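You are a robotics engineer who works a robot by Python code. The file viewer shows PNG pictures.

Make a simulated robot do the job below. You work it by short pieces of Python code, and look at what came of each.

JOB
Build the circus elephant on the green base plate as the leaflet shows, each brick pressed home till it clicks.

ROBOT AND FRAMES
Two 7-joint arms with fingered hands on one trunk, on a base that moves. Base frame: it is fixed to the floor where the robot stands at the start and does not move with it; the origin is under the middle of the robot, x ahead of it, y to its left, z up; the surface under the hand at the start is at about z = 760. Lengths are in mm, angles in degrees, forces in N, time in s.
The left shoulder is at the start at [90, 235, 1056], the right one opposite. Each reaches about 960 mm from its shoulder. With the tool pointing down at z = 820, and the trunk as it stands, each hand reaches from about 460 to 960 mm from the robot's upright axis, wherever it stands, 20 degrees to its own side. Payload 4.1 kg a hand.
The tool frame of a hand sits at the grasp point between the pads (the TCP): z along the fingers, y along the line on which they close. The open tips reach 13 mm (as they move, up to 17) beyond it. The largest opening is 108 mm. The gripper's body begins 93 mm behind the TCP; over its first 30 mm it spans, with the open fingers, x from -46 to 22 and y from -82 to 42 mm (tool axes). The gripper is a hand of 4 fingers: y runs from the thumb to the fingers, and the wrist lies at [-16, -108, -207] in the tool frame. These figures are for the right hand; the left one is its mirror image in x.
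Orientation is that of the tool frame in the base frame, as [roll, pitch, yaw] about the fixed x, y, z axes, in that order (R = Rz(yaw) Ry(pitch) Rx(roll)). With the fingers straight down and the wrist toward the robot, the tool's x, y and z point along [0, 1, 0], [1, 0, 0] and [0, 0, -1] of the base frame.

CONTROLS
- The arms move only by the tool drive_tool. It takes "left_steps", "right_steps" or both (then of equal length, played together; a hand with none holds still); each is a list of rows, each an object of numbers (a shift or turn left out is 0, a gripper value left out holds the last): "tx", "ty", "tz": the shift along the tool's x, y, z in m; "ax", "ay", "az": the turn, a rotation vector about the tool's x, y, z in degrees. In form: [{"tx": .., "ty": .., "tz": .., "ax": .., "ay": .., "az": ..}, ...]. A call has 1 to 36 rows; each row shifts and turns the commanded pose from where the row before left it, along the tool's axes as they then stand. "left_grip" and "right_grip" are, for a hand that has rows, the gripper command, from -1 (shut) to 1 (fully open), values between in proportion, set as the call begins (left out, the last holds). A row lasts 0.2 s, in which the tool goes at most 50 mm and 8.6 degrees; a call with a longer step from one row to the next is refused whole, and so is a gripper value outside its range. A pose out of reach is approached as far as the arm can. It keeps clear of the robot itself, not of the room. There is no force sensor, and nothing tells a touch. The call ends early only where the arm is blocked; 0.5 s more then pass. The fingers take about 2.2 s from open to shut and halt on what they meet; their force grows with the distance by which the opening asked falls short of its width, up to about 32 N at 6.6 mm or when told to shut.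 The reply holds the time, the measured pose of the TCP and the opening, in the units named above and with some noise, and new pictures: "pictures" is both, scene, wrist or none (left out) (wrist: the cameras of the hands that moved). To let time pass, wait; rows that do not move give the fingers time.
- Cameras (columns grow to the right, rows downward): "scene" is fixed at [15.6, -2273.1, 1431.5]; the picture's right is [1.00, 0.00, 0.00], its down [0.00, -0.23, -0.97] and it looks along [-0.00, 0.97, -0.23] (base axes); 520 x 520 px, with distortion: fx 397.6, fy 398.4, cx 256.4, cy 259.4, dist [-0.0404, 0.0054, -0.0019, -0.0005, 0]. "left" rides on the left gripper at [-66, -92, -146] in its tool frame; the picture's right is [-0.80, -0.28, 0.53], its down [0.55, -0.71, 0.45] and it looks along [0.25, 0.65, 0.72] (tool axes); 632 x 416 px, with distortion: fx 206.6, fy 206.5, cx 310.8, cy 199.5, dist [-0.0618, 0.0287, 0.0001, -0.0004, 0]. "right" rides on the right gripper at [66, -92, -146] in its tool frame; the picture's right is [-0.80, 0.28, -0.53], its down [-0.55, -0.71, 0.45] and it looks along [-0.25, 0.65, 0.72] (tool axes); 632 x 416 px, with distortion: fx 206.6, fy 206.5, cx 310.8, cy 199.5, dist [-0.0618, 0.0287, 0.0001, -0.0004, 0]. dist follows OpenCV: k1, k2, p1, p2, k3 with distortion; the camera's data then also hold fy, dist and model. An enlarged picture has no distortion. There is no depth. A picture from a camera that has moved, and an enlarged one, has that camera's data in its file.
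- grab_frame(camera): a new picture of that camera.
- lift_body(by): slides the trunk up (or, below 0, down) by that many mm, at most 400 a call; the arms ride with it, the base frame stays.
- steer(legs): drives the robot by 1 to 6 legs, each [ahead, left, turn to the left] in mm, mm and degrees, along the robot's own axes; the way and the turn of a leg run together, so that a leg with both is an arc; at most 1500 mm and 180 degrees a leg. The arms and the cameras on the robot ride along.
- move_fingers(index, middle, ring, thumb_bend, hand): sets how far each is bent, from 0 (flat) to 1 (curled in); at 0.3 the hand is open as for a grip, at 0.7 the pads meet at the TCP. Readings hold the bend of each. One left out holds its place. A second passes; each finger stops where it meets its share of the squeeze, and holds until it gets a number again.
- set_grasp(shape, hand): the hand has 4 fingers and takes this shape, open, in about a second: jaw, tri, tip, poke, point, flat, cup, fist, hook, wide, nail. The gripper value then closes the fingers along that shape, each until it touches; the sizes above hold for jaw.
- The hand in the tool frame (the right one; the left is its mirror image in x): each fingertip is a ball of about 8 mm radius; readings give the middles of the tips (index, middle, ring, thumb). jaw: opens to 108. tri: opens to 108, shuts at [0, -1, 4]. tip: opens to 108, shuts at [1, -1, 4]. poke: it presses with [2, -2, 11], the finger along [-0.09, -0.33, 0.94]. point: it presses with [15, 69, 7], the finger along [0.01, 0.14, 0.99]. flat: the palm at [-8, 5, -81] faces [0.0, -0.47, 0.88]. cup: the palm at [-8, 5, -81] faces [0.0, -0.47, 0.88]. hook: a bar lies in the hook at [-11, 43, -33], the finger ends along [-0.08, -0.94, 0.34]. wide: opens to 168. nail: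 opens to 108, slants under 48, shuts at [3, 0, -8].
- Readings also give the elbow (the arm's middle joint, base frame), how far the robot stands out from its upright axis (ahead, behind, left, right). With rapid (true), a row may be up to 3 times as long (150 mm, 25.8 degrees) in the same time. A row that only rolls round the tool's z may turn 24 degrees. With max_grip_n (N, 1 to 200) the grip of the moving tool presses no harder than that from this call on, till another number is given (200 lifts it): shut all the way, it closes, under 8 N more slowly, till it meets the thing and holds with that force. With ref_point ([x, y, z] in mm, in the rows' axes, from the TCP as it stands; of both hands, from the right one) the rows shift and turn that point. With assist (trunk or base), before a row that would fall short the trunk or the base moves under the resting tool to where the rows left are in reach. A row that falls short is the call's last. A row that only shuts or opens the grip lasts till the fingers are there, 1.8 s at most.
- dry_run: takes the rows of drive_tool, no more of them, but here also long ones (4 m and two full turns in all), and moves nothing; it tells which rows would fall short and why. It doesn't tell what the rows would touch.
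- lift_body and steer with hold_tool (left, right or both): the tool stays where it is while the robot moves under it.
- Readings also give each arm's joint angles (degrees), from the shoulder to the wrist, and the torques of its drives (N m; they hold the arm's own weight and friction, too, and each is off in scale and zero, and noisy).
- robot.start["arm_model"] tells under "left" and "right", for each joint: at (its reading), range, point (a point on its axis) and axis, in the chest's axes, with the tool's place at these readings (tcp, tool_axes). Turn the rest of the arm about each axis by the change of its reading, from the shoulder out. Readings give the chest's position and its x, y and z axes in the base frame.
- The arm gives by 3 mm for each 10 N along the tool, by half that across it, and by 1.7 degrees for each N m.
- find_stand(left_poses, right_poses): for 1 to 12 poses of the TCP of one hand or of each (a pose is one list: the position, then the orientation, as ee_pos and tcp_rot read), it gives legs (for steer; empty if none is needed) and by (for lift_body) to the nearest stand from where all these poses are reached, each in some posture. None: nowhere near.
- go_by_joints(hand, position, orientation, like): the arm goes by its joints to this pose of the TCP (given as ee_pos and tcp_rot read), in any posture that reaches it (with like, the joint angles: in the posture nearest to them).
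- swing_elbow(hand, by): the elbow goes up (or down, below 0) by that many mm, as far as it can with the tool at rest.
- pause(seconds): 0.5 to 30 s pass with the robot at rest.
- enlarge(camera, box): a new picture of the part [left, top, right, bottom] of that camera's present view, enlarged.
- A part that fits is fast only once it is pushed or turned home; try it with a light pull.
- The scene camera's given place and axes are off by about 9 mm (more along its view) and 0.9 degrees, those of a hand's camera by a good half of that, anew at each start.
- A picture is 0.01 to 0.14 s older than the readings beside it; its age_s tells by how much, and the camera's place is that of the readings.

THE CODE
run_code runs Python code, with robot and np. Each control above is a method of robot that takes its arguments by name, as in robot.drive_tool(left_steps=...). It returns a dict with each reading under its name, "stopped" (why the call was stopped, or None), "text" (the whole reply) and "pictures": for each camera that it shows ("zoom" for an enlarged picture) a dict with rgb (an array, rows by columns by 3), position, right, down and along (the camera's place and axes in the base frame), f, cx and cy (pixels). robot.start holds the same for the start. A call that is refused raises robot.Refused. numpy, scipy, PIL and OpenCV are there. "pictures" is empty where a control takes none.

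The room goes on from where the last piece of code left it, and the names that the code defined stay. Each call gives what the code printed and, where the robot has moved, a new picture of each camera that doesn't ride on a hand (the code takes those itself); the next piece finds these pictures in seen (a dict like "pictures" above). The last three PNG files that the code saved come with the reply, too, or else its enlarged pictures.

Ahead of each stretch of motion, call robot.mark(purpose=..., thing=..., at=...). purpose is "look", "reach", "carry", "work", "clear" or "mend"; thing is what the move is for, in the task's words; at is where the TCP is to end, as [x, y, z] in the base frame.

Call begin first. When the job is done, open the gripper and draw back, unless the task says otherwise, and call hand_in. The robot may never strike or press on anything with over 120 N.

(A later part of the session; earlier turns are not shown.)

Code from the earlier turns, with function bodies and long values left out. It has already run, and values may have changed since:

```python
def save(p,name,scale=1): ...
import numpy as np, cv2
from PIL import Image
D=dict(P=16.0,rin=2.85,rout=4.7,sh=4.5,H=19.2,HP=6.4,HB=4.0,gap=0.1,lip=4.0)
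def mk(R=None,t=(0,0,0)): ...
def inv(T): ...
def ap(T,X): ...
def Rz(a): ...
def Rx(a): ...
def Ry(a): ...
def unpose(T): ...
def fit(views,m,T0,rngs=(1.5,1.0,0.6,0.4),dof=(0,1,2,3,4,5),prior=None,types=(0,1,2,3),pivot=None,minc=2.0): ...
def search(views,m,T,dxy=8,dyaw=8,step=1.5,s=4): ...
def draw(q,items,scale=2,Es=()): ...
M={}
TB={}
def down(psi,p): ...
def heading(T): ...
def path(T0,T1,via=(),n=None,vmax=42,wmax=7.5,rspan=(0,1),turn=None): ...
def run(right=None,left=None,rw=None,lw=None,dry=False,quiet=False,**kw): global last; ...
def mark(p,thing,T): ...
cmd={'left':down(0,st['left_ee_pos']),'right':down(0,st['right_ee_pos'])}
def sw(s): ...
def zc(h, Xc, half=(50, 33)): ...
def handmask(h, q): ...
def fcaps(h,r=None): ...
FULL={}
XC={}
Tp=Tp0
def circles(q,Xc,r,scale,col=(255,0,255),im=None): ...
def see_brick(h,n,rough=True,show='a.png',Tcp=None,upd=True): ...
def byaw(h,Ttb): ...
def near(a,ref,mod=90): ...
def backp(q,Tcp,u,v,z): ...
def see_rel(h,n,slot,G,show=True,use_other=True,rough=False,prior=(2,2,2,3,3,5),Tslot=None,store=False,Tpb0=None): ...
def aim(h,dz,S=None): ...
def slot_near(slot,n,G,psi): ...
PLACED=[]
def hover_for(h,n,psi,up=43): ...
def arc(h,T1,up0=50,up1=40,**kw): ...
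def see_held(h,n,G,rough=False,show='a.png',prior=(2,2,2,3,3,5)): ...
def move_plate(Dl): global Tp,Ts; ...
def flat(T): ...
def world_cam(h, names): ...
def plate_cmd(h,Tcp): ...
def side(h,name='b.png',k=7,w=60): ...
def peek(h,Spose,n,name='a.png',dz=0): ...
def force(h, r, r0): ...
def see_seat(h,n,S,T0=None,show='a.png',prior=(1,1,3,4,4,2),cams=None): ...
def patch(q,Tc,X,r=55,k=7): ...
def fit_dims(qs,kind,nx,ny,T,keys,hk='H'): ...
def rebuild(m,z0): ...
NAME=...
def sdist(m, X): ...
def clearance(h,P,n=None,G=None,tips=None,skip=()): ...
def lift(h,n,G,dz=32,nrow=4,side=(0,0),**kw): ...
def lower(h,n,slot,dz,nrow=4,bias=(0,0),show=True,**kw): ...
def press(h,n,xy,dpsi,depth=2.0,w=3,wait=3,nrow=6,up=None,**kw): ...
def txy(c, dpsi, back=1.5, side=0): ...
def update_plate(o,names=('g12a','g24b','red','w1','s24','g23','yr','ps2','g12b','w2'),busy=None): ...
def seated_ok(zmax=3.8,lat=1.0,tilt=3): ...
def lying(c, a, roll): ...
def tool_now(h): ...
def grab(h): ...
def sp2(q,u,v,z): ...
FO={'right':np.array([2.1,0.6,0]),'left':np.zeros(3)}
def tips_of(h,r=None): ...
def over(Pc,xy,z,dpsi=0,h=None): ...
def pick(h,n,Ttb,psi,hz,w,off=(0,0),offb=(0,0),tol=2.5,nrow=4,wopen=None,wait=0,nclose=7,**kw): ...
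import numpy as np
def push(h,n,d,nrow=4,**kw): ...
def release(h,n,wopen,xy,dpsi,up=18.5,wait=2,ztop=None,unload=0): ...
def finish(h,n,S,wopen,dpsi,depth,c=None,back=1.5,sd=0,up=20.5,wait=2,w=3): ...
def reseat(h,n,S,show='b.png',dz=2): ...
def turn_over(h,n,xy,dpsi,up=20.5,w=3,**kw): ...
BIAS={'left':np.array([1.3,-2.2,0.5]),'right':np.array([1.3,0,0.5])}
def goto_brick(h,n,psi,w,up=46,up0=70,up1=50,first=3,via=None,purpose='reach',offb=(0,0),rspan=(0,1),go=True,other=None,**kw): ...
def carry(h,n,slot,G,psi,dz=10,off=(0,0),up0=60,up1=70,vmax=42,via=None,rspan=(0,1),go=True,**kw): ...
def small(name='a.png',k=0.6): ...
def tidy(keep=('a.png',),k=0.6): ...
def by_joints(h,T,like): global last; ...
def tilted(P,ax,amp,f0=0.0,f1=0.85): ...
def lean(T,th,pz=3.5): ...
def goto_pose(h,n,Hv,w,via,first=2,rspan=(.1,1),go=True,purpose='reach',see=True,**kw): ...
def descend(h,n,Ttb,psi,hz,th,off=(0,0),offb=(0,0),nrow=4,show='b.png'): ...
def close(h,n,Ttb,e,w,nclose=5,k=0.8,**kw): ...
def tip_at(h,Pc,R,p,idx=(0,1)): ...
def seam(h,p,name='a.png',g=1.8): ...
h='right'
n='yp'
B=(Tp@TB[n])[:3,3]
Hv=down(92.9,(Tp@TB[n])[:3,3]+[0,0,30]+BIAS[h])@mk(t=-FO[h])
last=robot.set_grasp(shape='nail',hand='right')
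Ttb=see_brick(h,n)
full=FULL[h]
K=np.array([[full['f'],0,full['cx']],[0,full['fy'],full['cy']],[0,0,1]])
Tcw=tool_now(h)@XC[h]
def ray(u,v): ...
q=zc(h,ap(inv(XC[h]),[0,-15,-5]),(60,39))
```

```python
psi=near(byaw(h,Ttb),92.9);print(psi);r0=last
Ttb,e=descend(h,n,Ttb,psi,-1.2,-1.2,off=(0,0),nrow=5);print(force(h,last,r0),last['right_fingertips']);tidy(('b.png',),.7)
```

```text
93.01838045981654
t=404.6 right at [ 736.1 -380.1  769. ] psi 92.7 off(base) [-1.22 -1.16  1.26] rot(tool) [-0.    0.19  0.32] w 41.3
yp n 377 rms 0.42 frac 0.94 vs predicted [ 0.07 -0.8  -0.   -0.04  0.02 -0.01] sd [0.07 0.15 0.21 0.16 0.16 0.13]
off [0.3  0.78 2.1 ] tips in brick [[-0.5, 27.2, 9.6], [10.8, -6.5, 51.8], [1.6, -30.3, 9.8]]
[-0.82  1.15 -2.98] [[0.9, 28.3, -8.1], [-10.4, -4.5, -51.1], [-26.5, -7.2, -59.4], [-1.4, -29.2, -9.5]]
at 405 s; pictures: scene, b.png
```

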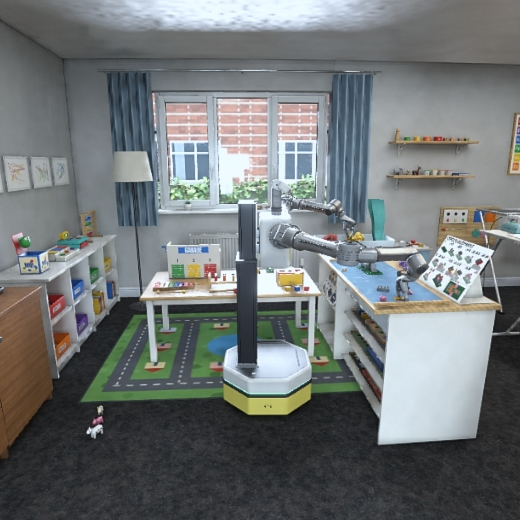

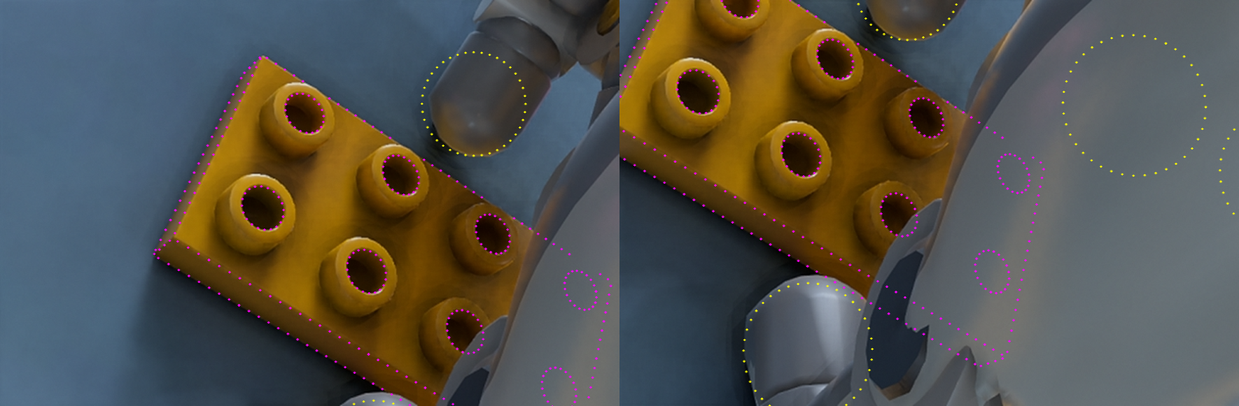

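```python
mark('reach',NAME[n],cmd[h])
run(right=[cmd[h]],rw=0,max_grip_n=5);print(last['right_fingertips'])
G,inf=see_held(h,n,Ttb,rough=True,prior=(4,4,2,5,5,8),show='b.png');print('tips in brick',ap(inv(G),tips_of(h))[[0,3]].round(1).tolist())
if inf['frac']>.5 and last['right_width']>18:
    mark('carry',NAME[n],mk(t=[0,0,16])@cmd[h]);run(right=[mk(t=[0,0,8*k])@cmd[h] for k in (1,2)]);print(last['right_fingertips'])
    G,inf=see_held(h,n,G,prior=(2,2,2,5,5,5));print('tips in brick',ap(inv(G),tips_of(h))[[0,3]].round(1).tolist())
tidy(('a.png','b.png'))
```

```text
t=405.7 right at [ 735.6 -378.2  766.6] psi 92.8 off(base) [-1.72  0.74 -1.14] rot(tool) [-0.1   0.1   0.22] w 28.5
[[1.3, 21.2, -8.0], [-10.4, -4.5, -51.1], [-27.4, -8.1, -60.1], [0.6, -23.5, -9.2]]
yp in tool [  2.49   0.03   0.58 178.61   0.1  179.45] n 311 frac 0.92 slip [-0.1  -1.45  0.3  -0.18  0.08  0.33]
tips in brick [[-0.7, 21.6, 9.1], [-0.4, -23.2, 9.2]]
t=406.6 right at [ 736.6 -378.1  781.7] psi 92.7 off(base) [-0.72  0.84 -2.04] rot(tool) [-0.    0.09  0.32] w 26.7
[[2.0, 18.8, -8.0], [-10.3, -3.1, -59.8], [-26.9, -7.0, -67.8], [0.0, -21.5, -9.4]]
yp in tool [  3.23   0.5    0.71 179.49  -0.02 179.38] n 68 frac 0.22 slip [-0.73  0.48 -0.11  0.88  0.12  0.07]
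tips in brick [[-0.7, 18.8, 8.9], [0.9, -21.5, 9.9]]
at 407 s; pictures: scene, a.png, b.png
```

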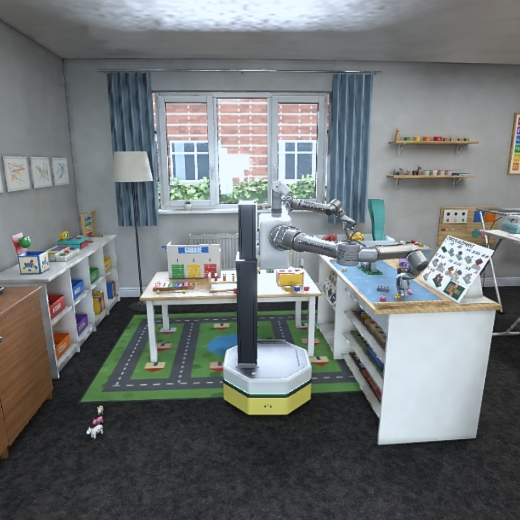

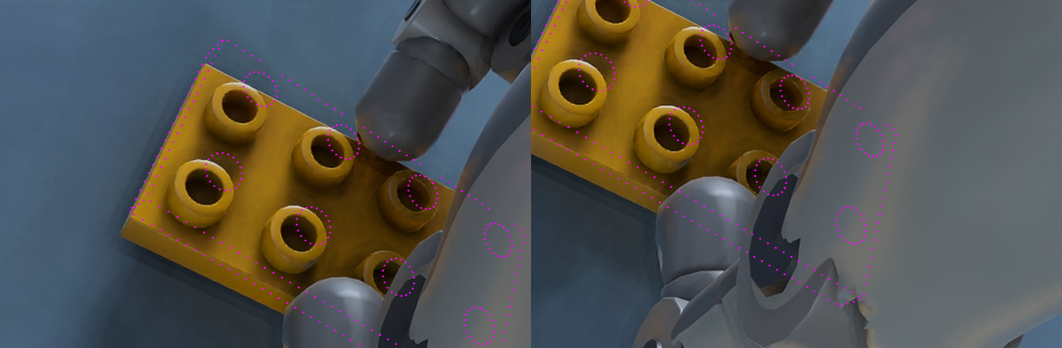

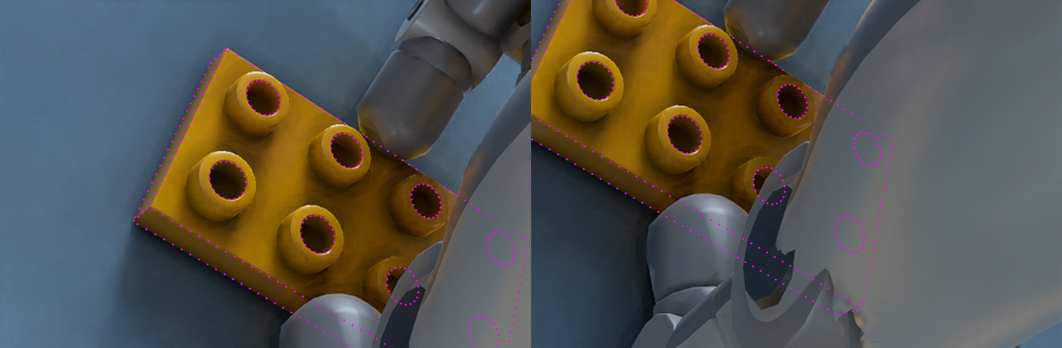

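```python
def see_held_wide(h,n,G,rx=(-10,0,10),ry=(-24,-16,-8,0,8,16,24),dzs=(0,2.5),show='a.png'):
    grab(h);m=M[n];X=inv(XC[h]);T0=X@G
    spots=[[0,0,m.h*.6]] if m.nx<=2 else [[-m.a*.5,0,m.h*.6],[m.a*.5,0,m.h*.6]]
    vs=[dict(q=handmask(h,zc(h,ap(T0,s))),Tc=np.eye(4),caps=fcaps(h)) for s in spots];c=[]
    for a in rx:
        for b in ry:
            for dz in dzs:
                T1=T0@mk(t=[0,0,m.h*.6-dz])@mk(Rx(a)@Ry(b))@mk(t=[0,0,-m.h*.6]);c.append(search(vs,m,T1,4,9,3,3))
    c.sort(key=lambda x:-x[1]);best=None
    for T1,s in c[:5]:
        T,inf=fit(vs,m,T1,(2,1.5,1,.6,.4),prior=(3,3,3,8,8,6))
        if best is None or inf['n']>best[1]['n']: best=(T,inf)
    T,inf=best;Gn=XC[h]@T;print(n,'in tool',unpose(Gn),'n',inf['n'],'frac %.2f'%inf['frac'],'sd',inf['sd'])
    if show: Image.fromarray(np.hstack([draw(v['q'],[(m,T,(255,0,255))],2 if len(vs)==1 else 1.4) for v in vs])).save(show)
    return Gn,inf
G,inf=see_held_wide(h,n,G);print('tips in brick',ap(inv(G),tips_of(h))[[0,3]].round(1).tolist())
print('corners over the mat',ap(inv(Tp)@tool_now(h)@G,[[x,y,0] for x in (-32,32) for y in (-16,16)])[:,2].round(1))
side(h,'b.png',k=5,w=50);tidy(('a.png','b.png'),.7)
```

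```text
yp in tool [  2.01   0.16   3.55 177.74   8.52 179.1 ] n 314 frac 0.95 sd [0.05 0.19 0.3  0.34 0.29 0.17]
tips in brick [[-0.1, 18.8, 12.4], [1.5, -21.5, 12.0]]
corners over the mat [ 6.3  5.7 15.6 15. ]
at 407 s; pictures: a.png, b.png
```

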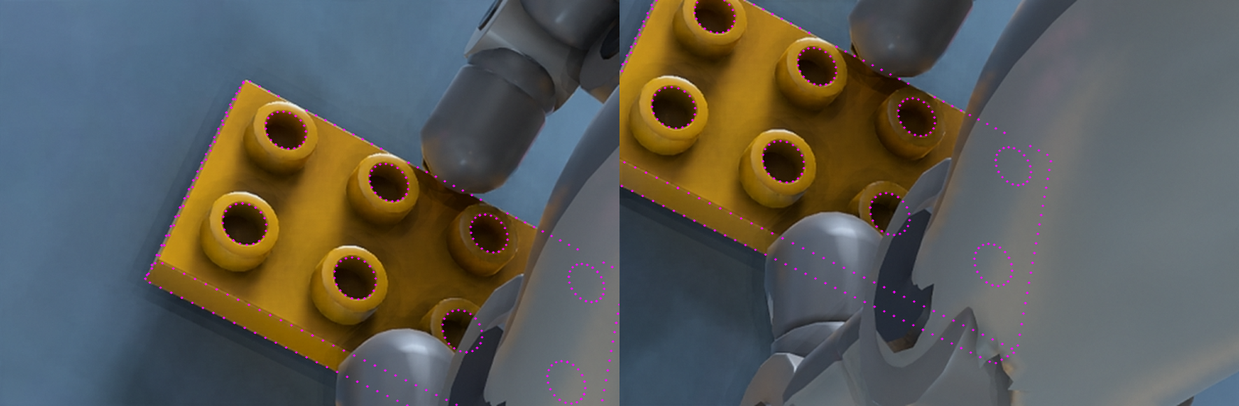

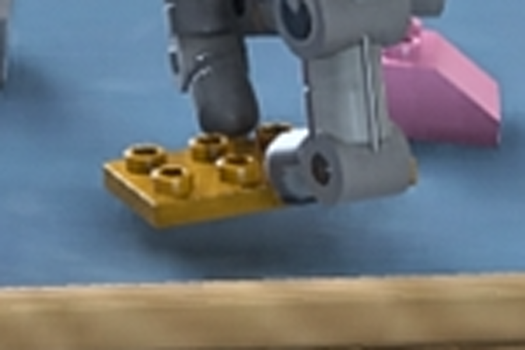

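```python
Sg=TB['g24a']@mk(Rz(12),[0,0,19.2+D['sh']])
Sg=min([Sg,Sg@mk(Rz(180))],key=lambda S_:abs((heading(Tp@S_@inv(G))-80+180)%360-180))
Hv=mk(t=BIAS[h]+[0,0,9])@Tp@Sg@inv(G);p0=cmd[h][:3,3];p1=Hv[:3,3]
P=path(cmd[h],Hv,[p0+[0,0,35],p1+[0,0,22]],vmax=22);print(len(P),heading(Hv),run(right=P,dry=True).split('\n')[0],clearance(h,P,n,G))
mark('mend',NAME[n],Hv);run(right=P);print(last['right_fingertips'])
G,inf=see_held_wide(h,n,G,rx=(0,),ry=(-16,-8,0,8,16),dzs=(0,1.5));print('tips in brick',ap(inv(G),tips_of(h))[[0,3]].round(1).tolist())
print('vs support',unpose(inv(Sg)@inv(Tp)@tool_now(h)@G));tidy()
```

```text
10 79.4789134374015 every row is in reach - - - - - - g24a:22 g24a:20 g24a:16 g24a:10
t=409.2 right at [ 688.3 -243.6  801.5] psi 79.4 off(base) [-0.15  0.62 -1.68] rot(tool) [ 0.09 -0.07  0.1 ] w 26.7
[[2.0, 18.8, -8.0], [-10.9, -3.1, -60.7], [-26.9, -6.3, -69.9], [0.0, -21.5, -9.4]]
yp in tool [  1.67   0.14   3.87 177.14  10.57 179.23] n 317 frac 0.97 sd [0.06 0.23 0.34 0.34 0.32 0.2 ]
tips in brick [[0.0, 18.7, 13.0], [1.7, -21.7, 12.1]]
vs support [ 1.31  0.88  7.42 -0.72 -2.06 -0.32]
at 409 s; pictures: scene, a.png
```

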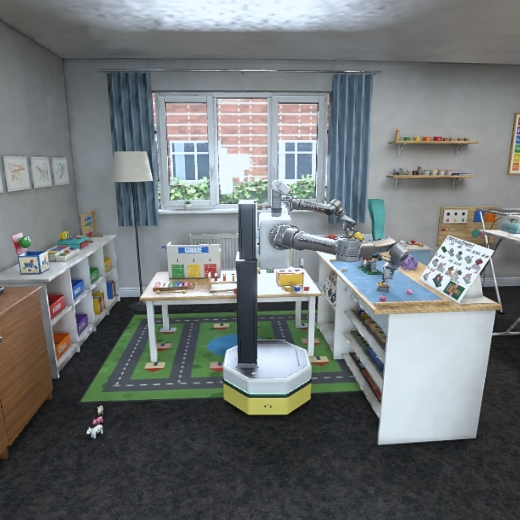

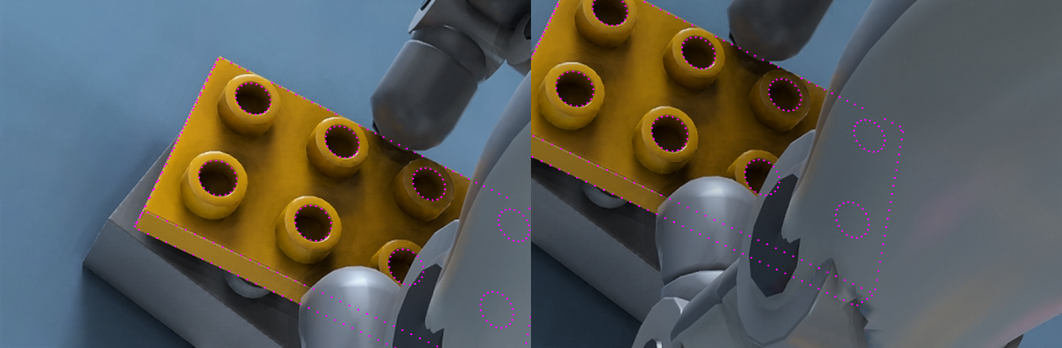

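```python
A=mk(t=(Tp@Sg)[:3,3]-(tool_now(h)@G)[:3,3]+[0,0,-0.2])@cmd[h];mark('mend',NAME[n],A)
run(right=path(cmd[h],A,n=3))
run(right=[cmd[h]]*2+path(cmd[h],mk(t=[0,0,26])@cmd[h],n=3),rw=44,max_grip_n=30)
TB[n]=Sg.copy();Ttb=see_brick(h,n);print(unpose(inv(Sg)@inv(Tp)@tool_now(h)@Ttb));tidy()
```

```text
t=410.1 right at [ 686.6 -244.5  793.6] psi 79.4 off(base) [-0.41  0.36 -1.95] rot(tool) [ 0.09 -0.07  0.1 ] w 26.7
t=412.4 right at [ 686.6 -245.   820.7] psi 79.4 off(base) [-0.41 -0.14 -0.85] rot(tool) [ 0.09 -0.07  0.1 ] w 44.2
yp n 407 rms 0.48 frac 0.94 vs predicted [-0.19  0.12  0.37 -0.06  0.02  0.04] sd [0.05 0.16 0.29 0.18 0.17 0.13]
[-0.19  0.12  0.37 -0.06  0.02  0.04]
at 412 s; pictures: scene, a.png
```

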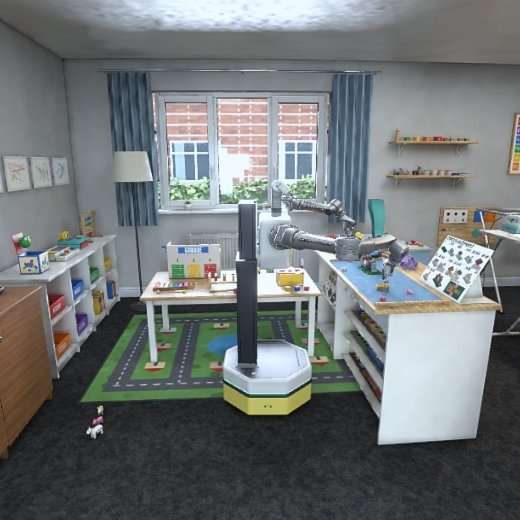

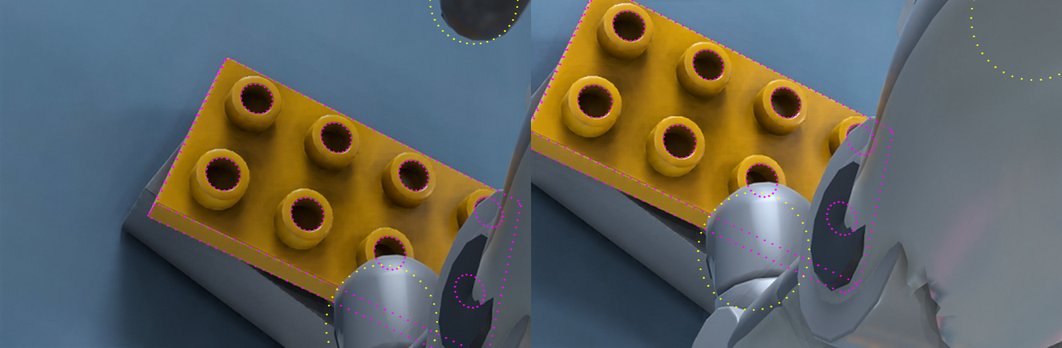

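```python
print(unpose(flat(Sg)),unpose(Sg))
flat0=flat
def flat(T):
    F=flat0(T)
    if T[2,3]>12: F=F.copy();F[2,3]=T[2,3]
    return F
Hv=down(-9.6,(Tp@TB[n])[:3,3]+[0,0,30]+BIAS[h])@mk(t=-FO[h]);mark('reach',NAME[n],Hv)
last=robot.set_grasp(shape='tri',hand='right')
P=path(cmd[h],Hv);print(run(right=P,dry=True).split('\n')[0])
run(right=P,rw=82);print(last['right_fingertips'],last['right_joint angles'])
Ttb=see_brick(h,n);print(unpose(Ttb));tidy()
```

```text
[404.95 -86.57   0.     0.     0.    73.96] [404.95 -86.57  23.4    0.     0.    73.96]
every row is in reach
t=416.8 right at [ 683.7 -244.7  819.4] psi -9.8 off(base) [-1.39  0.76 -1.57] rot(tool) [0.2 0.3 0.2] w 82.9
[[9.4, 47.6, 5.1], [-9.8, 48.9, 3.4], [-27.0, -7.1, -59.1], [-5.9, -49.6, 3.1]] [69.9, 69.7, -77.7, 129.4, 44.7, -77.3, 92.9]
yp n 439 rms 0.27 frac 0.86 vs predicted [ 1.37  0.48 -0.82  0.01  0.09  0.08] sd [0.12 0.08 0.23 0.16 0.15 0.1 ]
[  2.27   2.17  29.39 179.67   0.12  89.79]
at 417 s; pictures: scene, a.png
```

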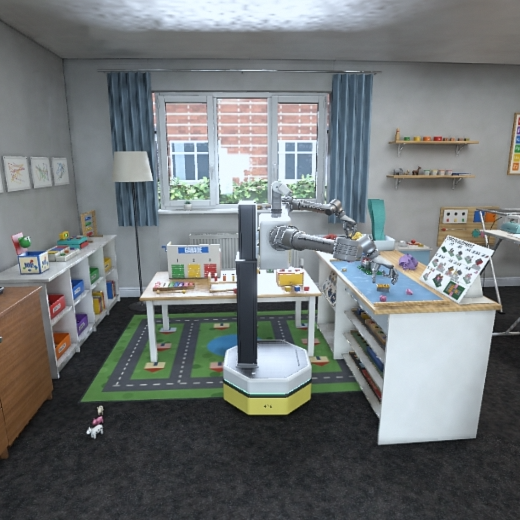

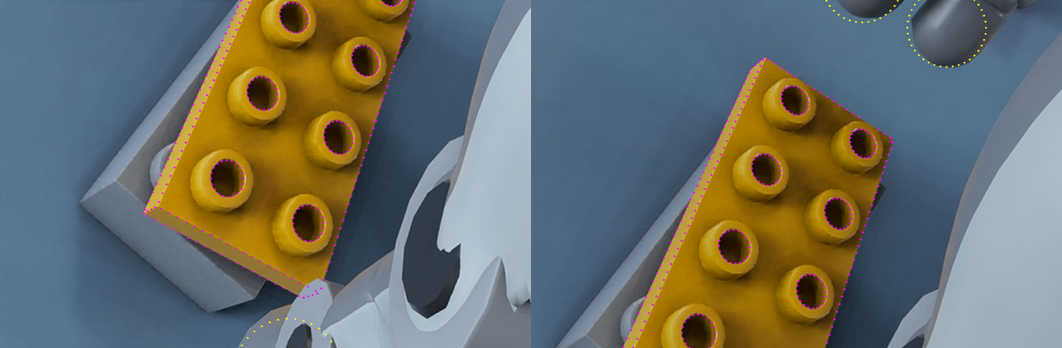

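```python
psi=near(byaw(h,Ttb),-9.6);print(psi)
Ttb,e=descend(h,n,Ttb,psi,7.7,-0.7,off=(0.2,0),nrow=4)
if np.abs(e).max()<2.5:
    G,ok=close(h,n,Ttb,e,54,nclose=5,max_grip_n=12);print(ok,last['right_fingertips'])
    if ok: G,ok=lift(h,n,G,24,nrow=4,side=(0,3));print(ok,'tips in brick',ap(inv(G),tips_of(h))[[0,1,3]].round(1).tolist())
tidy()
```

```text
-9.387683044225525
t=417.9 right at [ 684.4 -244.6  797.5] psi -9.7 off(base) [-2.26  0.75 -1.78] rot(tool) [ 0.   -0.    0.31] w 82.9
yp n 398 rms 0.27 frac 0.85 vs predicted [-0.47 -0.92  0.67  0.04  0.03  0.04] sd [0.13 0.09 0.2  0.16 0.15 0.09]
off [-0.61  0.16 -0.6 ] tips in brick [[47.5, 10.1, 2.6], [48.7, -9.1, 4.4], [-49.8, -4.9, 3.3]]
t=420.0 right at [ 686.2 -244.5  798.4] psi -9.7 off(base) [-0.49  1.35 -1.36] rot(tool) [ 0.   -0.    0.31] w 58.0
yp in tool [   2.85    0.65    7.97 -178.91   -1.03   89.64] n 360 frac 0.85 slip [ 0.07  1.07 -0.38  1.06  0.27  0.2 ]
tips in brick [[37.3, 8.2, 4.3], [36.2, -9.1, 4.3], [-37.9, -4.6, 4.6]]
True [[9.1, 37.4, 4.2], [-8.2, 36.4, 4.5], [-27.2, -3.9, -70.9], [-4.2, -37.7, 2.8]]
t=421.3 right at [ 686.4 -243.   822.3] psi -9.7 off(base) [-0.29 -0.15 -1.46] rot(tool) [ 0.   -0.    0.31] w 57.7
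[[9.6, 37.0, 4.4], [-8.2, 36.4, 4.5], [-27.2, -3.9, -70.9], [-4.2, -37.7, 2.8]]
yp in tool [   3.12    0.58    7.98 -177.64   -0.81   89.2 ] n 353 frac 0.85 slip [-0.07  0.27 -0.01  1.26 -0.21  0.45]
True tips in brick [[37.1, 8.2, 3.8], [36.2, -9.6, 4.4], [-37.8, -4.5, 4.8]]
at 421 s; pictures: scene, a.png
```

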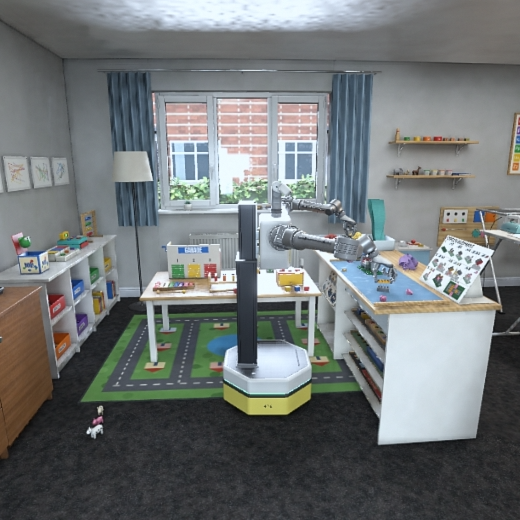

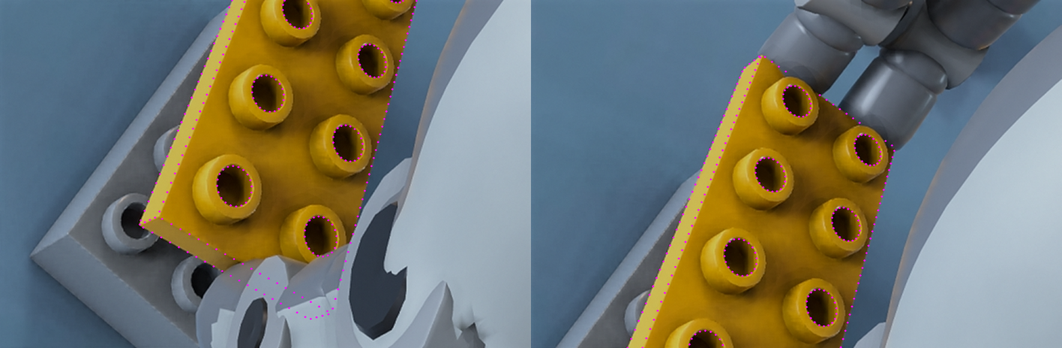

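```python
S=slot_near('yp',n,G,6);p0=cmd[h][:3,3];p1=(Tp@mk(t=[4,0,11])@S@inv(G))[:3,3];via=[p0+[0,60,80],p1+[5,-90,60],p1+[0,-8,50]]
S,ok=carry(h,n,'yp',G,6,dz=11,off=(4,0),via=via,rspan=(0,.7))
T,G=see_rel(h,n,'yp',G,Tslot=S,rough=True,store=True);tidy()
```

```text
14 psi 5.6 every row is in reach
clearance on the way - - - - - - - - - - - - s24:12 s24:5
t=424.6 right at [720.8 193.3 848.9] psi 5.4 off(base) [-2.46 -0.23 -1.6 ] rot(tool) [-0.05  0.09  0.22] w 57.7
[[10.7, 36.9, 5.6], [-8.2, 36.4, 4.5], [-27.2, -3.9, -70.9], [-4.2, -37.7, 2.8]]
plate n 1124 frac 0.98 shift [ 0.07  0.09 -0.17  0.06  0.05 -0.01]  | other: plate n 488 frac 0.95
 own view: err [ 2.73 -0.06  9.35  0.06 -1.57 -0.46] n 353 frac 0.90 sd [0.24 0.17 0.35 0.29 0.3  0.13]
 both    : err [ 2.66 -0.17  9.49 -0.04 -1.53 -0.48] n 540 frac 0.91 sd [0.09 0.07 0.13 0.22 0.19 0.11]
 slip in hand [ 0.26 -0.49 -0.42 -1.66  0.02 -0.28]
at 425 s; pictures: scene, a.png
```

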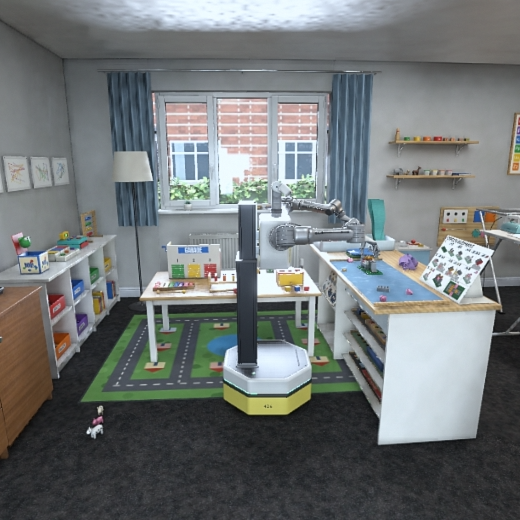

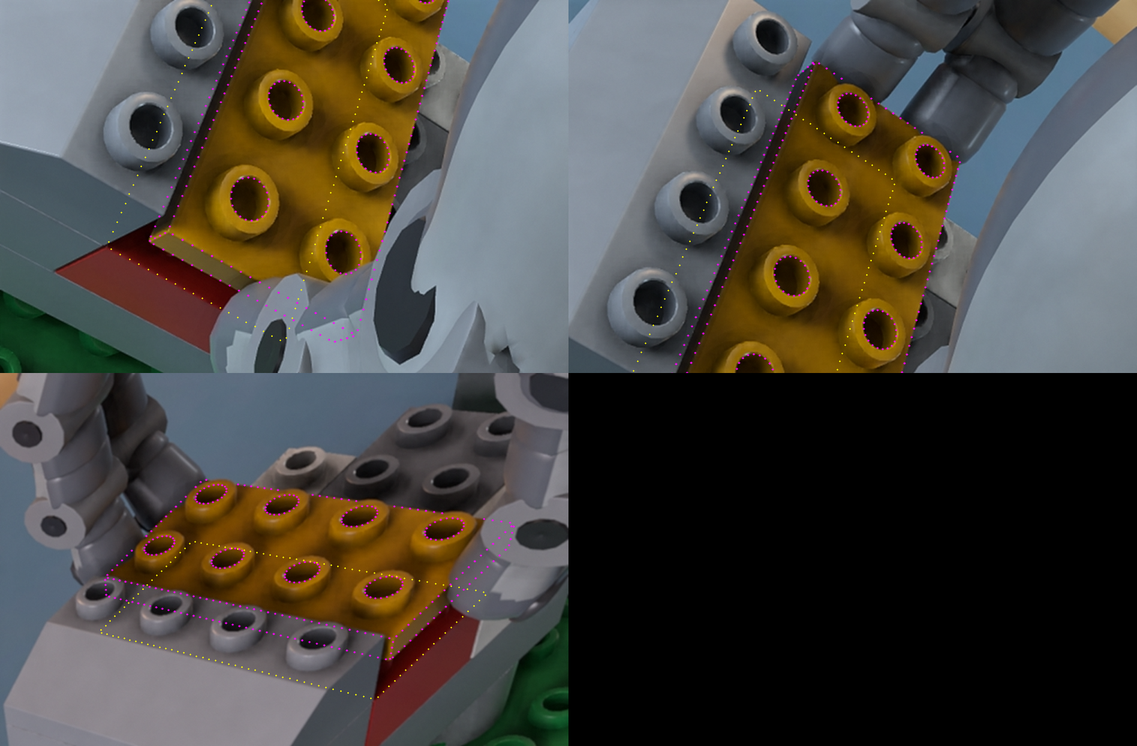

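```python
T,G=lower(h,n,'yp',0.8,rough=True,show='c.png');print(seated_ok())
if seated_ok(): T=finish(h,n,S,76,0,9,c=[-29,0],up=25);tidy()
```

```text
t=425.9 right at [721.3 196.6 842.1] psi 5.9 off(base) [-1.87  0.66  0.36] rot(tool) [-0.23  0.26  0.2 ] w 57.8
[[10.7, 36.9, 5.6], [-9.7, 37.6, 3.6], [-27.2, -3.9, -70.9], [-4.2, -37.7, 2.8]]
plate n 1079 frac 0.96 shift [ 0.   -0.17  0.39  0.02  0.06 -0.01]  | other: plate n 520 frac 0.94
 own view: err [ 0.14 -0.03  3.37 -0.15  0.21 -0.06] n 294 frac 0.99 sd [0.27 0.2  0.41 0.29 0.31 0.14]
 both    : err [ 0.2   0.05  3.25 -0.1   0.15 -0.05] n 476 frac 0.98 sd [0.1  0.09 0.15 0.22 0.19 0.12]
 slip in hand [-0.13 -0.06  0.74  0.06  0.25 -0.05]
True
t=428.5 right at [719.6 192.6 867.7] psi 6.0 off(base) [-0.86 -0.31  0.76] rot(tool) [-0.2  0.3  0.4] w 76.8
  right plate n 750 frac 0.98 shift [ 1.85 -1.39  0.76 -0.02  0.09 -0.06]
  left plate n 779 frac 0.92 shift [ 1.71 -0.41 -0.81 -0.06  0.16  0.02]
yp seat err [ 0.1  -0.03  3.29 -0.26  0.26 -0.07] n 603 frac 0.95 sd [0.07 0.06 0.13 0.23 0.15 0.1 ]
t=433.8 right at [722.7 194.6 852.2] psi 6.4 off(base) [ 1.86  0.74 18.67] rot(tool) [-1.4   0.79  0.44] w 3.9
[[9.0, 5.9, 2.2], [-8.0, 6.7, 3.1], [-27.1, -7.5, -58.8], [0.2, -11.9, 2.7]] F [ -5.39  -0.83 -39.59]
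  right plate n 772 frac 0.99 shift [ 1.81 -0.21  0.06 -0.01  0.02  0.06]
  left plate n 682 frac 0.97 shift [ 1.9  -0.51 -1.3  -0.    0.15  0.02]
yp seat err [-0.03 -0.1   0.03 -0.03  0.27  0.08] n 162 frac 0.83 sd [0.13 0.27 0.33 0.8  0.49 0.38]
at 434 s; pictures: scene, a.png
```

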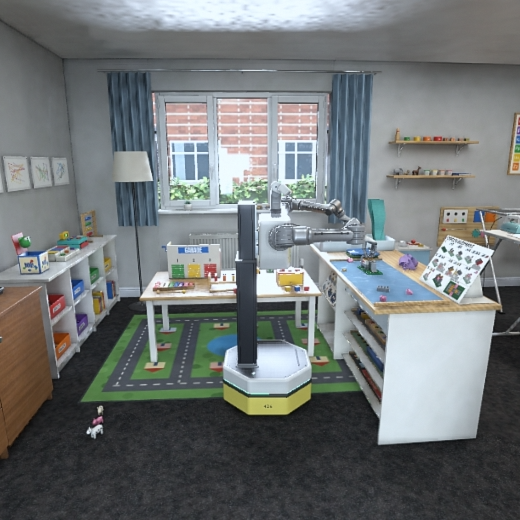

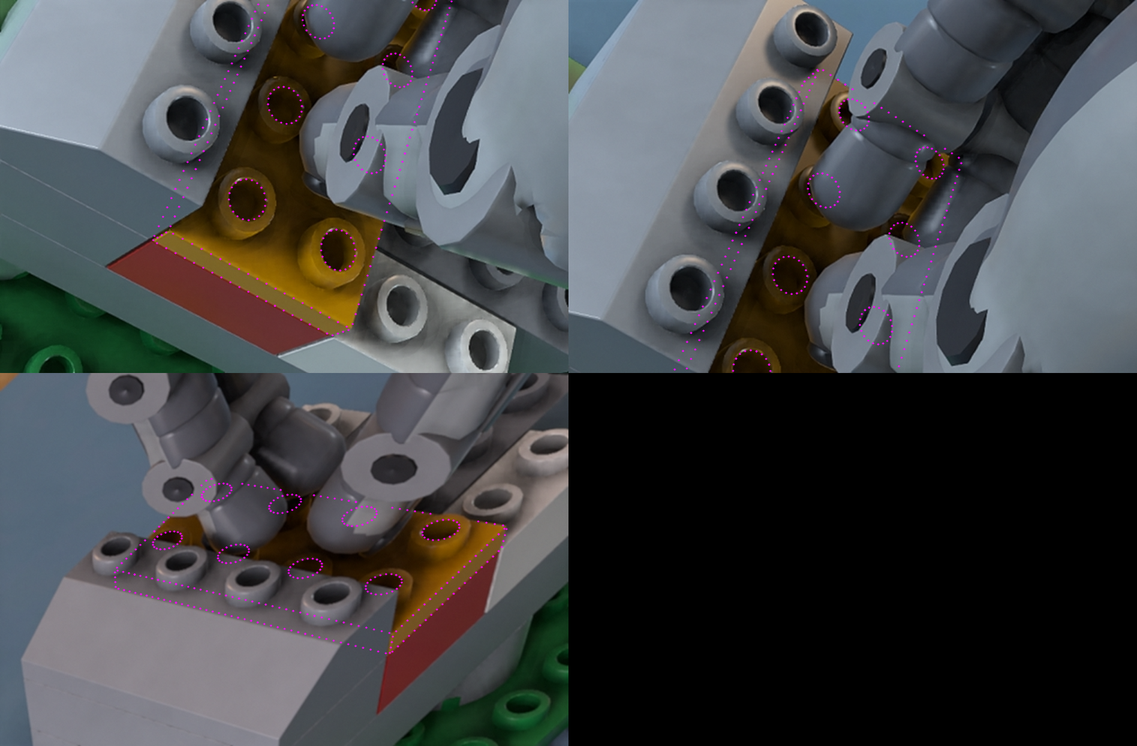

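```python
PLACED.append(n);TB[n]=S;move_plate(mk(t=[1.6,-0.5,0]))
n='g24a';print(unpose(Tp@TB[n]))
Hv=down(68.4,(Tp@TB[n])[:3,3]+[0,0,47]+BIAS[h])@mk(t=-FO[h]);p0=cmd[h][:3,3]
Ttb=goto_pose(h,n,Hv,50,[p0+[0,-2,80],p0+[0,-10,90],Hv[:3,3]+[0,40,90]],first=3,rspan=(.15,1));tidy()
T_=see_seat(h,'yp',TB['yp'],show=None,cams=('left',))
```

```text
plate moved [ 1.6 -0.5  0.   0.   0.   0. ] ; from its start [  8.91 -22.35] 1.1 deg
[ 684.72 -243.46  767.07    0.05    0.03  -21.63]
15 every row is in reach
tip-yp:-9 tip-yp:6 - - - - - - - - - - - - tip-g24a:13
t=437.9 right at [ 686.5 -243.6  813.1] psi 68.3 off(base) [-1.26  1.2  -1.47] rot(tool) [-0.2 -0.   0.1] w 46.8
[[9.3, 33.1, 4.5], [-9.4, 33.0, 4.2], [-27.1, -7.5, -58.8], [-3.2, -33.5, 2.5]] [68.3, 73.2, -69.1, 112.0, 101.9, -47.7, -20.5]
g24a n 488 rms 0.37 frac 0.90 vs predicted [-0.64 -0.36  0.5  -0.07 -0.05 -0.04] sd [0.07 0.11 0.22 0.14 0.13 0.1 ]
brick in tool [  2.7   -0.53  45.47 179.78   0.01 179.95]
  left plate n 881 frac 0.95 shift [ 0.23 -0.21 -0.03 -0.03  0.08 -0.03]
yp seat err [-0.16 -0.18  0.17 -0.14 -0.15 -0.09] n 190 frac 0.89 sd [0.37 0.61 0.65 0.45 0.37 0.34]
at 438 s; pictures: scene, a.png
```

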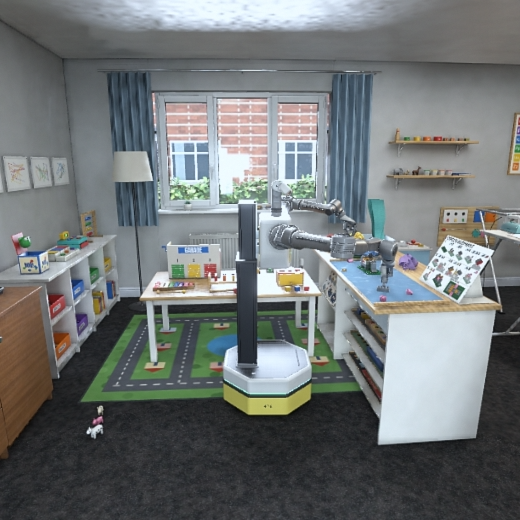

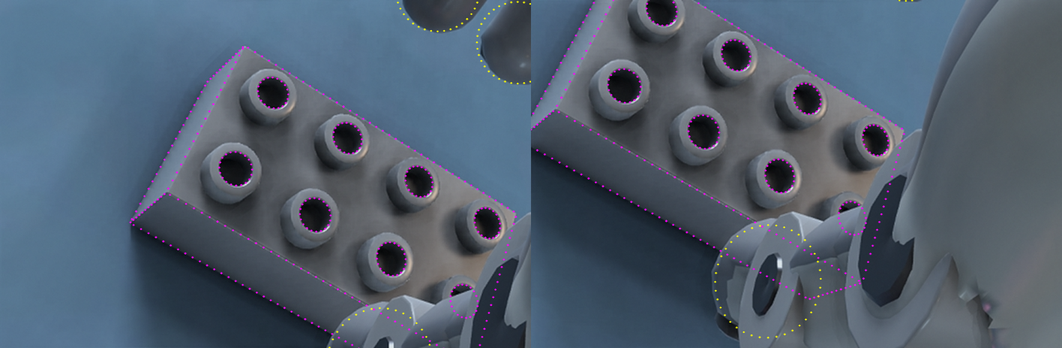

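```python
psi=near(byaw(h,Ttb),68.4);print(psi)
G,ok=pick(h,n,Ttb,psi,16,23,off=(0.5,0),nrow=4,nclose=5,max_grip_n=12);print(ok)
if ok: G,ok=lift(h,n,G,32,side=(0,6));print(ok)
if ok:
    S=slot_near('head',n,G,6);p0=cmd[h][:3,3];p1=(Tp@mk(t=[0,0,11])@S@inv(G))[:3,3];via=[p0+[0,60,80],p1+[5,-70,55],p1+[0,0,45]]
    S,ok=carry(h,n,'head',G,6,dz=11,via=via,rspan=(0,.85))
if ok: T,G=see_rel(h,n,'head',G,Tslot=S,rough=True,store=True)
tidy()
```

```text
68.4527053294542
t=439.0 right at [ 684.2 -244.6  783.7] psi 68.2 off(base) [-2.12  0.84 -1.41] rot(tool) [-0.1  -0.    0.25] w 46.8
g24a n 368 rms 0.41 frac 0.83 vs predicted [ 0.14 -0.08 -0.31 -0.08 -0.02 -0.04] sd [0.07 0.13 0.2  0.14 0.13 0.12]
brick in tool [  0.99   1.56  16.26 179.88   0.04 179.91] off [-0.61  0.96  0.26] [[9.3, 33.1, 4.5], [-9.4, 33.0, 4.2], [-27.1, -7.5, -58.8], [-3.2, -33.5, 2.5]]
t=441.1 right at [ 685.5 -245.3  784. ] psi 68.2 off(base) [-1.55 -0.4  -0.9 ] rot(tool) [-0.1  -0.    0.25] w 27.7
[[8.9, 21.6, 3.8], [-9.9, 22.4, 3.4], [-26.8, -6.0, -69.0], [-1.1, -21.4, 3.2]]
g24a in tool [  2.13   1.19  15.73 178.91  -0.8  179.82] n 310 frac 0.85 slip [-0.65  0.4   0.32 -0.97  0.84  0.1 ]
True
t=442.4 right at [ 685.1 -239.4  816.1] psi 68.3 off(base) [-1.95 -0.5  -0.8 ] rot(tool) [-0.1  -0.    0.15] w 27.2
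[[9.0, 21.1, 4.1], [-8.6, 22.5, 4.6], [-26.8, -3.4, -70.8], [-1.1, -21.4, 3.2]]
g24a in tool [  2.05   1.06  15.91 179.44  -0.43 179.53] n 318 frac 0.87 slip [ 0.09 -0.12 -0.18  0.52 -0.38  0.29]
True
12 psi 5.9 every row is in reach
clearance on the way - - - - - - - - - - g23:22 g23:8
t=445.3 right at [729.6 133.9 857. ] psi 5.8 off(base) [ 0.55  0.86 -1.26] rot(tool) [ 0.17 -0.14  0.14] w 27.6
[[9.0, 21.1, 4.1], [-9.9, 21.4, 3.7], [-26.8, -3.4, -70.8], [-1.1, -21.4, 3.2]]
plate n 1710 frac 0.96 shift [ 0.06 -0.06 -0.62 -0.03  0.11  0.09]  | other: plate n 690 frac 0.95
 own view: err [ 0.04  0.53 10.38 -0.07 -0.6  -0.08] n 327 frac 0.89 sd [0.07 0.14 0.22 0.22 0.18 0.14]
 both    : err [ 0.04  0.53 10.33 -0.08 -0.54 -0.07] n 552 frac 0.86 sd [0.05 0.06 0.09 0.19 0.13 0.11]
 slip in hand [ 0.19  0.12 -0.07  0.   -0.35  0.13]
at 445 s; pictures: scene, a.png
```

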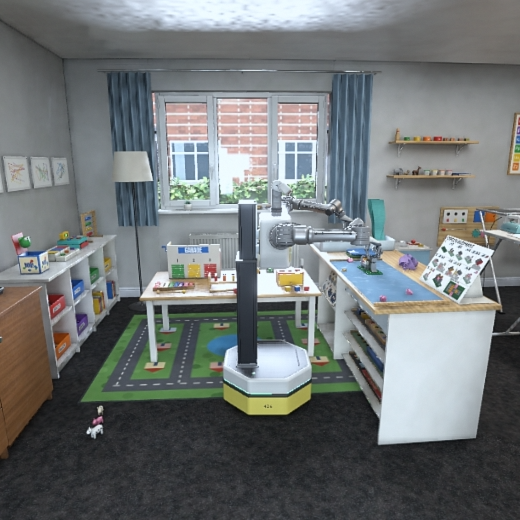

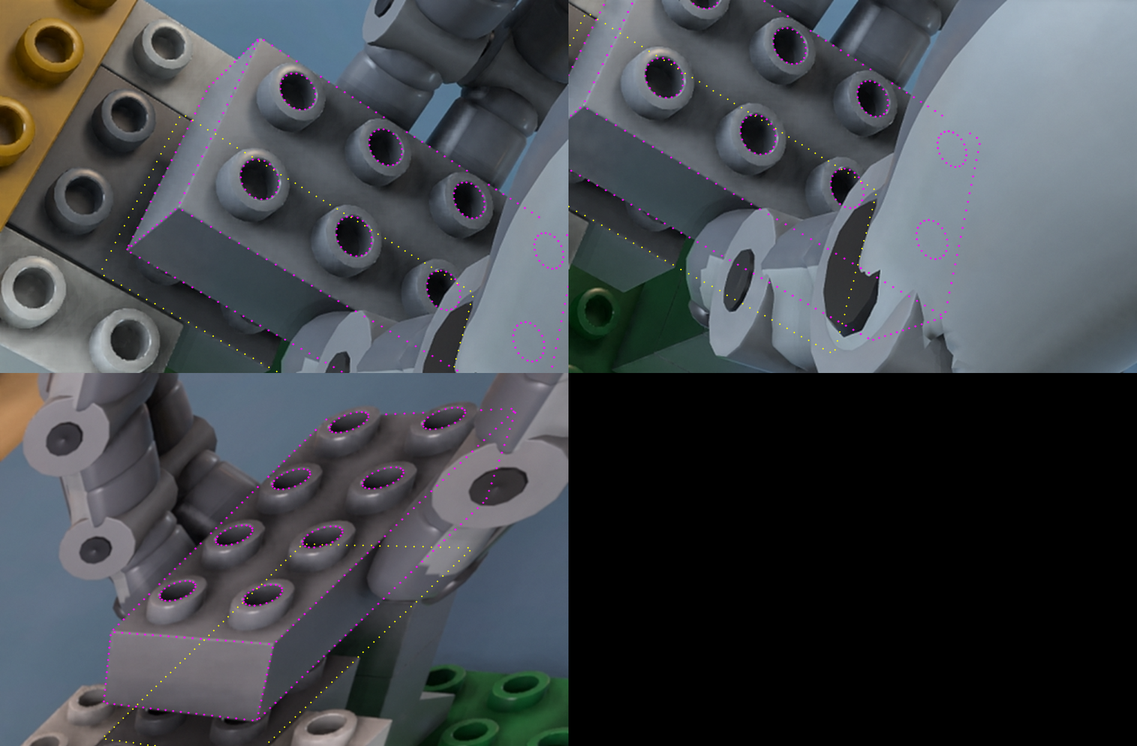

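```python
T,G=lower(h,n,'head',0.6,rough=True,show='c.png');print(seated_ok())
if seated_ok(): T=finish(h,n,S,42,0,7.5,c=[31,0]);tidy()
```

```text
t=446.6 right at [727.4 132.7 849.5] psi 5.7 off(base) [-1.13 -0.21  0.99] rot(tool) [ 0.05 -0.18  0.32] w 27.5
[[9.0, 21.1, 4.1], [-9.9, 21.4, 3.7], [-26.8, -3.4, -70.8], [-1.1, -21.4, 3.2]]
plate n 1647 frac 0.95 shift [-0.03 -0.26 -0.2  -0.    0.02 -0.09]  | other: plate n 674 frac 0.96
 own view: err [-0.01 -0.15  3.5   0.07 -0.1  -0.02] n 345 frac 0.93 sd [0.07 0.13 0.21 0.2  0.17 0.13]
 both    : err [-0.02 -0.15  3.45  0.06 -0.05 -0.01] n 574 frac 0.88 sd [0.04 0.06 0.08 0.18 0.13 0.11]
 slip in hand [ 0.05  0.03  0.44 -0.05 -0.16 -0.04]
True
t=449.1 right at [725.2 131.6 873.8] psi 6.3 off(base) [-1.09 -1.09 -0.75] rot(tool) [-0.1   0.2   0.03] w 42.5
  right plate n 1216 frac 0.96 shift [ 1.59  0.78 -0.26  0.06  0.02 -0.04]
  left plate n 1023 frac 0.96 shift [ 0.16 -0.65 -0.9  -0.01  0.07 -0.06]
g24a seat err [ 0.04 -0.04  3.33  0.17 -0.08 -0.  ] n 781 frac 0.91 sd [0.04 0.05 0.08 0.15 0.13 0.1 ]
t=452.8 right at [729.6 134.4 865.8] psi 6.2 off(base) [ 0.93  1.04 18.21] rot(tool) [-1.3   0.7   0.24] w 2.8
[[8.8, 5.8, 2.5], [-8.9, 6.5, 3.2], [-27.2, -8.0, -59.8], [0.3, -12.5, 4.2]] F [ -6.25   0.16 -35.16]
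  right plate n 1198 frac 0.97 shift [-0.31  0.09  0.13 -0.03  0.03  0.01]
  left plate n 1017 frac 0.96 shift [-0.29 -0.38 -1.7  -0.04  0.13 -0.07]
g24a seat err [ 0.1  -0.14 -0.05 -0.17 -0.17 -0.01] n 318 frac 0.71 sd [0.06 0.1  0.17 0.26 0.22 0.17]
at 453 s; pictures: scene, a.png
```

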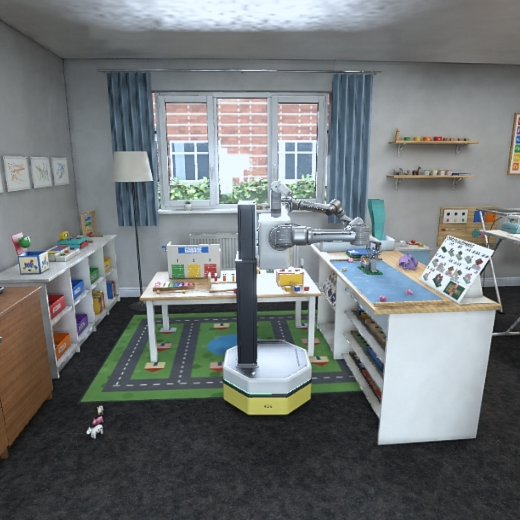

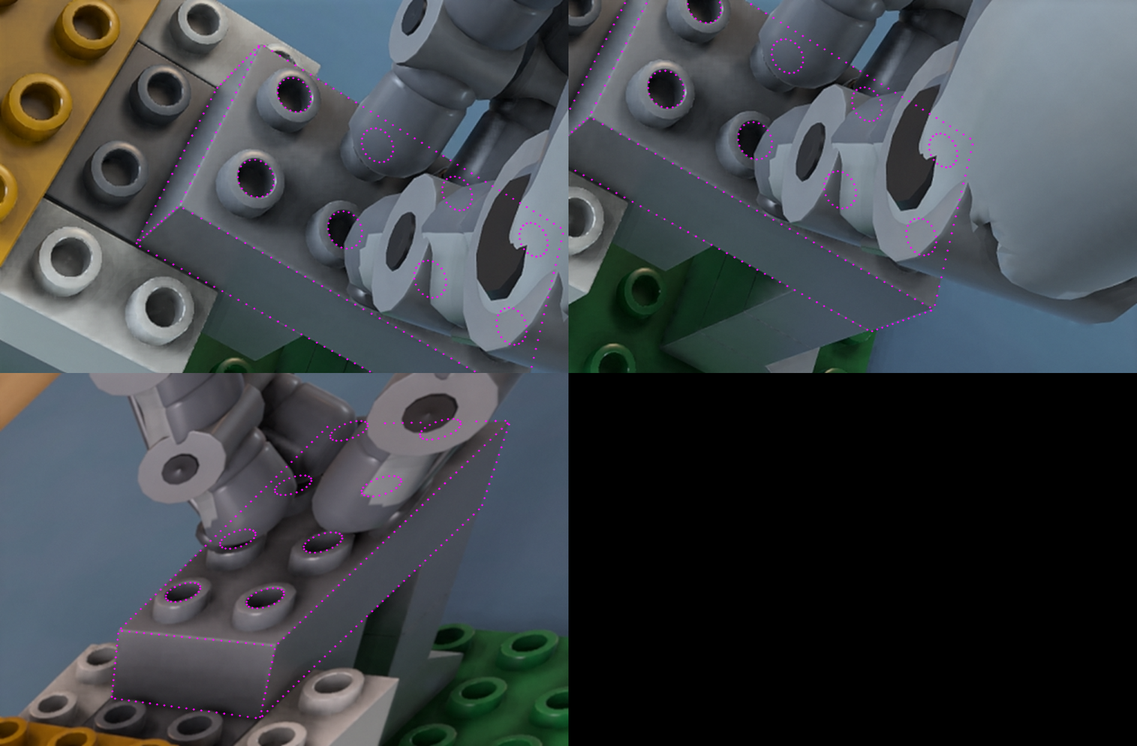

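```python
PLACED.append(n);TB[n]=S
def lean(T,th,pz=3.5):
    a,b=(th,0) if np.isscalar(th) else th
    return T@mk(t=[0,0,pz])@mk(Rx(a)@Ry(b))@mk(t=[0,0,-pz])
n='ps1';print(unpose(Tp@TB[n]))
Hv=lean(down(70,ap(Tp@TB[n],[0,4,0])+[0,0,48]+BIAS[h])@mk(t=-FO[h]),(0,13));p0=cmd[h][:3,3]
Ttb=goto_pose(h,n,Hv,50,[p0+[0,0,70],p0+[0,-10,70],Hv[:3,3]+[0,40,90]],first=3,rspan=(.15,1));tidy()
T_=see_seat(h,'g24a',TB['g24a'],show=None,cams=('left',))
```

```text
[ 806.4  -296.43  767.01    0.02   -0.05   70.03]
14 every row is in reach
tip-g24a:-9 tip-g24a:6 - - - - - - - - - - - tip-ps1:14
t=457.5 right at [ 804.5 -297.   813.8] psi 69.7 off(base) [-1.95 -0.38 -1.62] rot(tool) [-0.27 -0.    0.29] w 45.8
[[9.8, 31.8, 4.4], [-9.3, 31.4, 3.6], [-27.2, -8.0, -59.8], [-3.0, -32.9, 3.6]] [70.7, 51.2, -55.4, 59.2, 115.6, -79.6, -47.0]
ps1 n 136 rms 0.38 frac 0.83 vs predicted [-1.07  0.6   0.12  0.05  0.03 -0.1 ] sd [0.32 0.07 0.59 0.17 0.19 0.24]
brick in tool [-11.81   0.44  45.01 166.97  -0.19  89.78]
  left plate n 1024 frac 0.96 shift [ 0.05  0.03 -0.98 -0.02  0.14 -0.01]
g24a seat err [-0.02 -0.04 -0.06  0.02  0.01  0.12] n 313 frac 0.86 sd [0.61 0.3  0.49 0.28 0.2  0.16]
at 458 s; pictures: scene, a.png
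```

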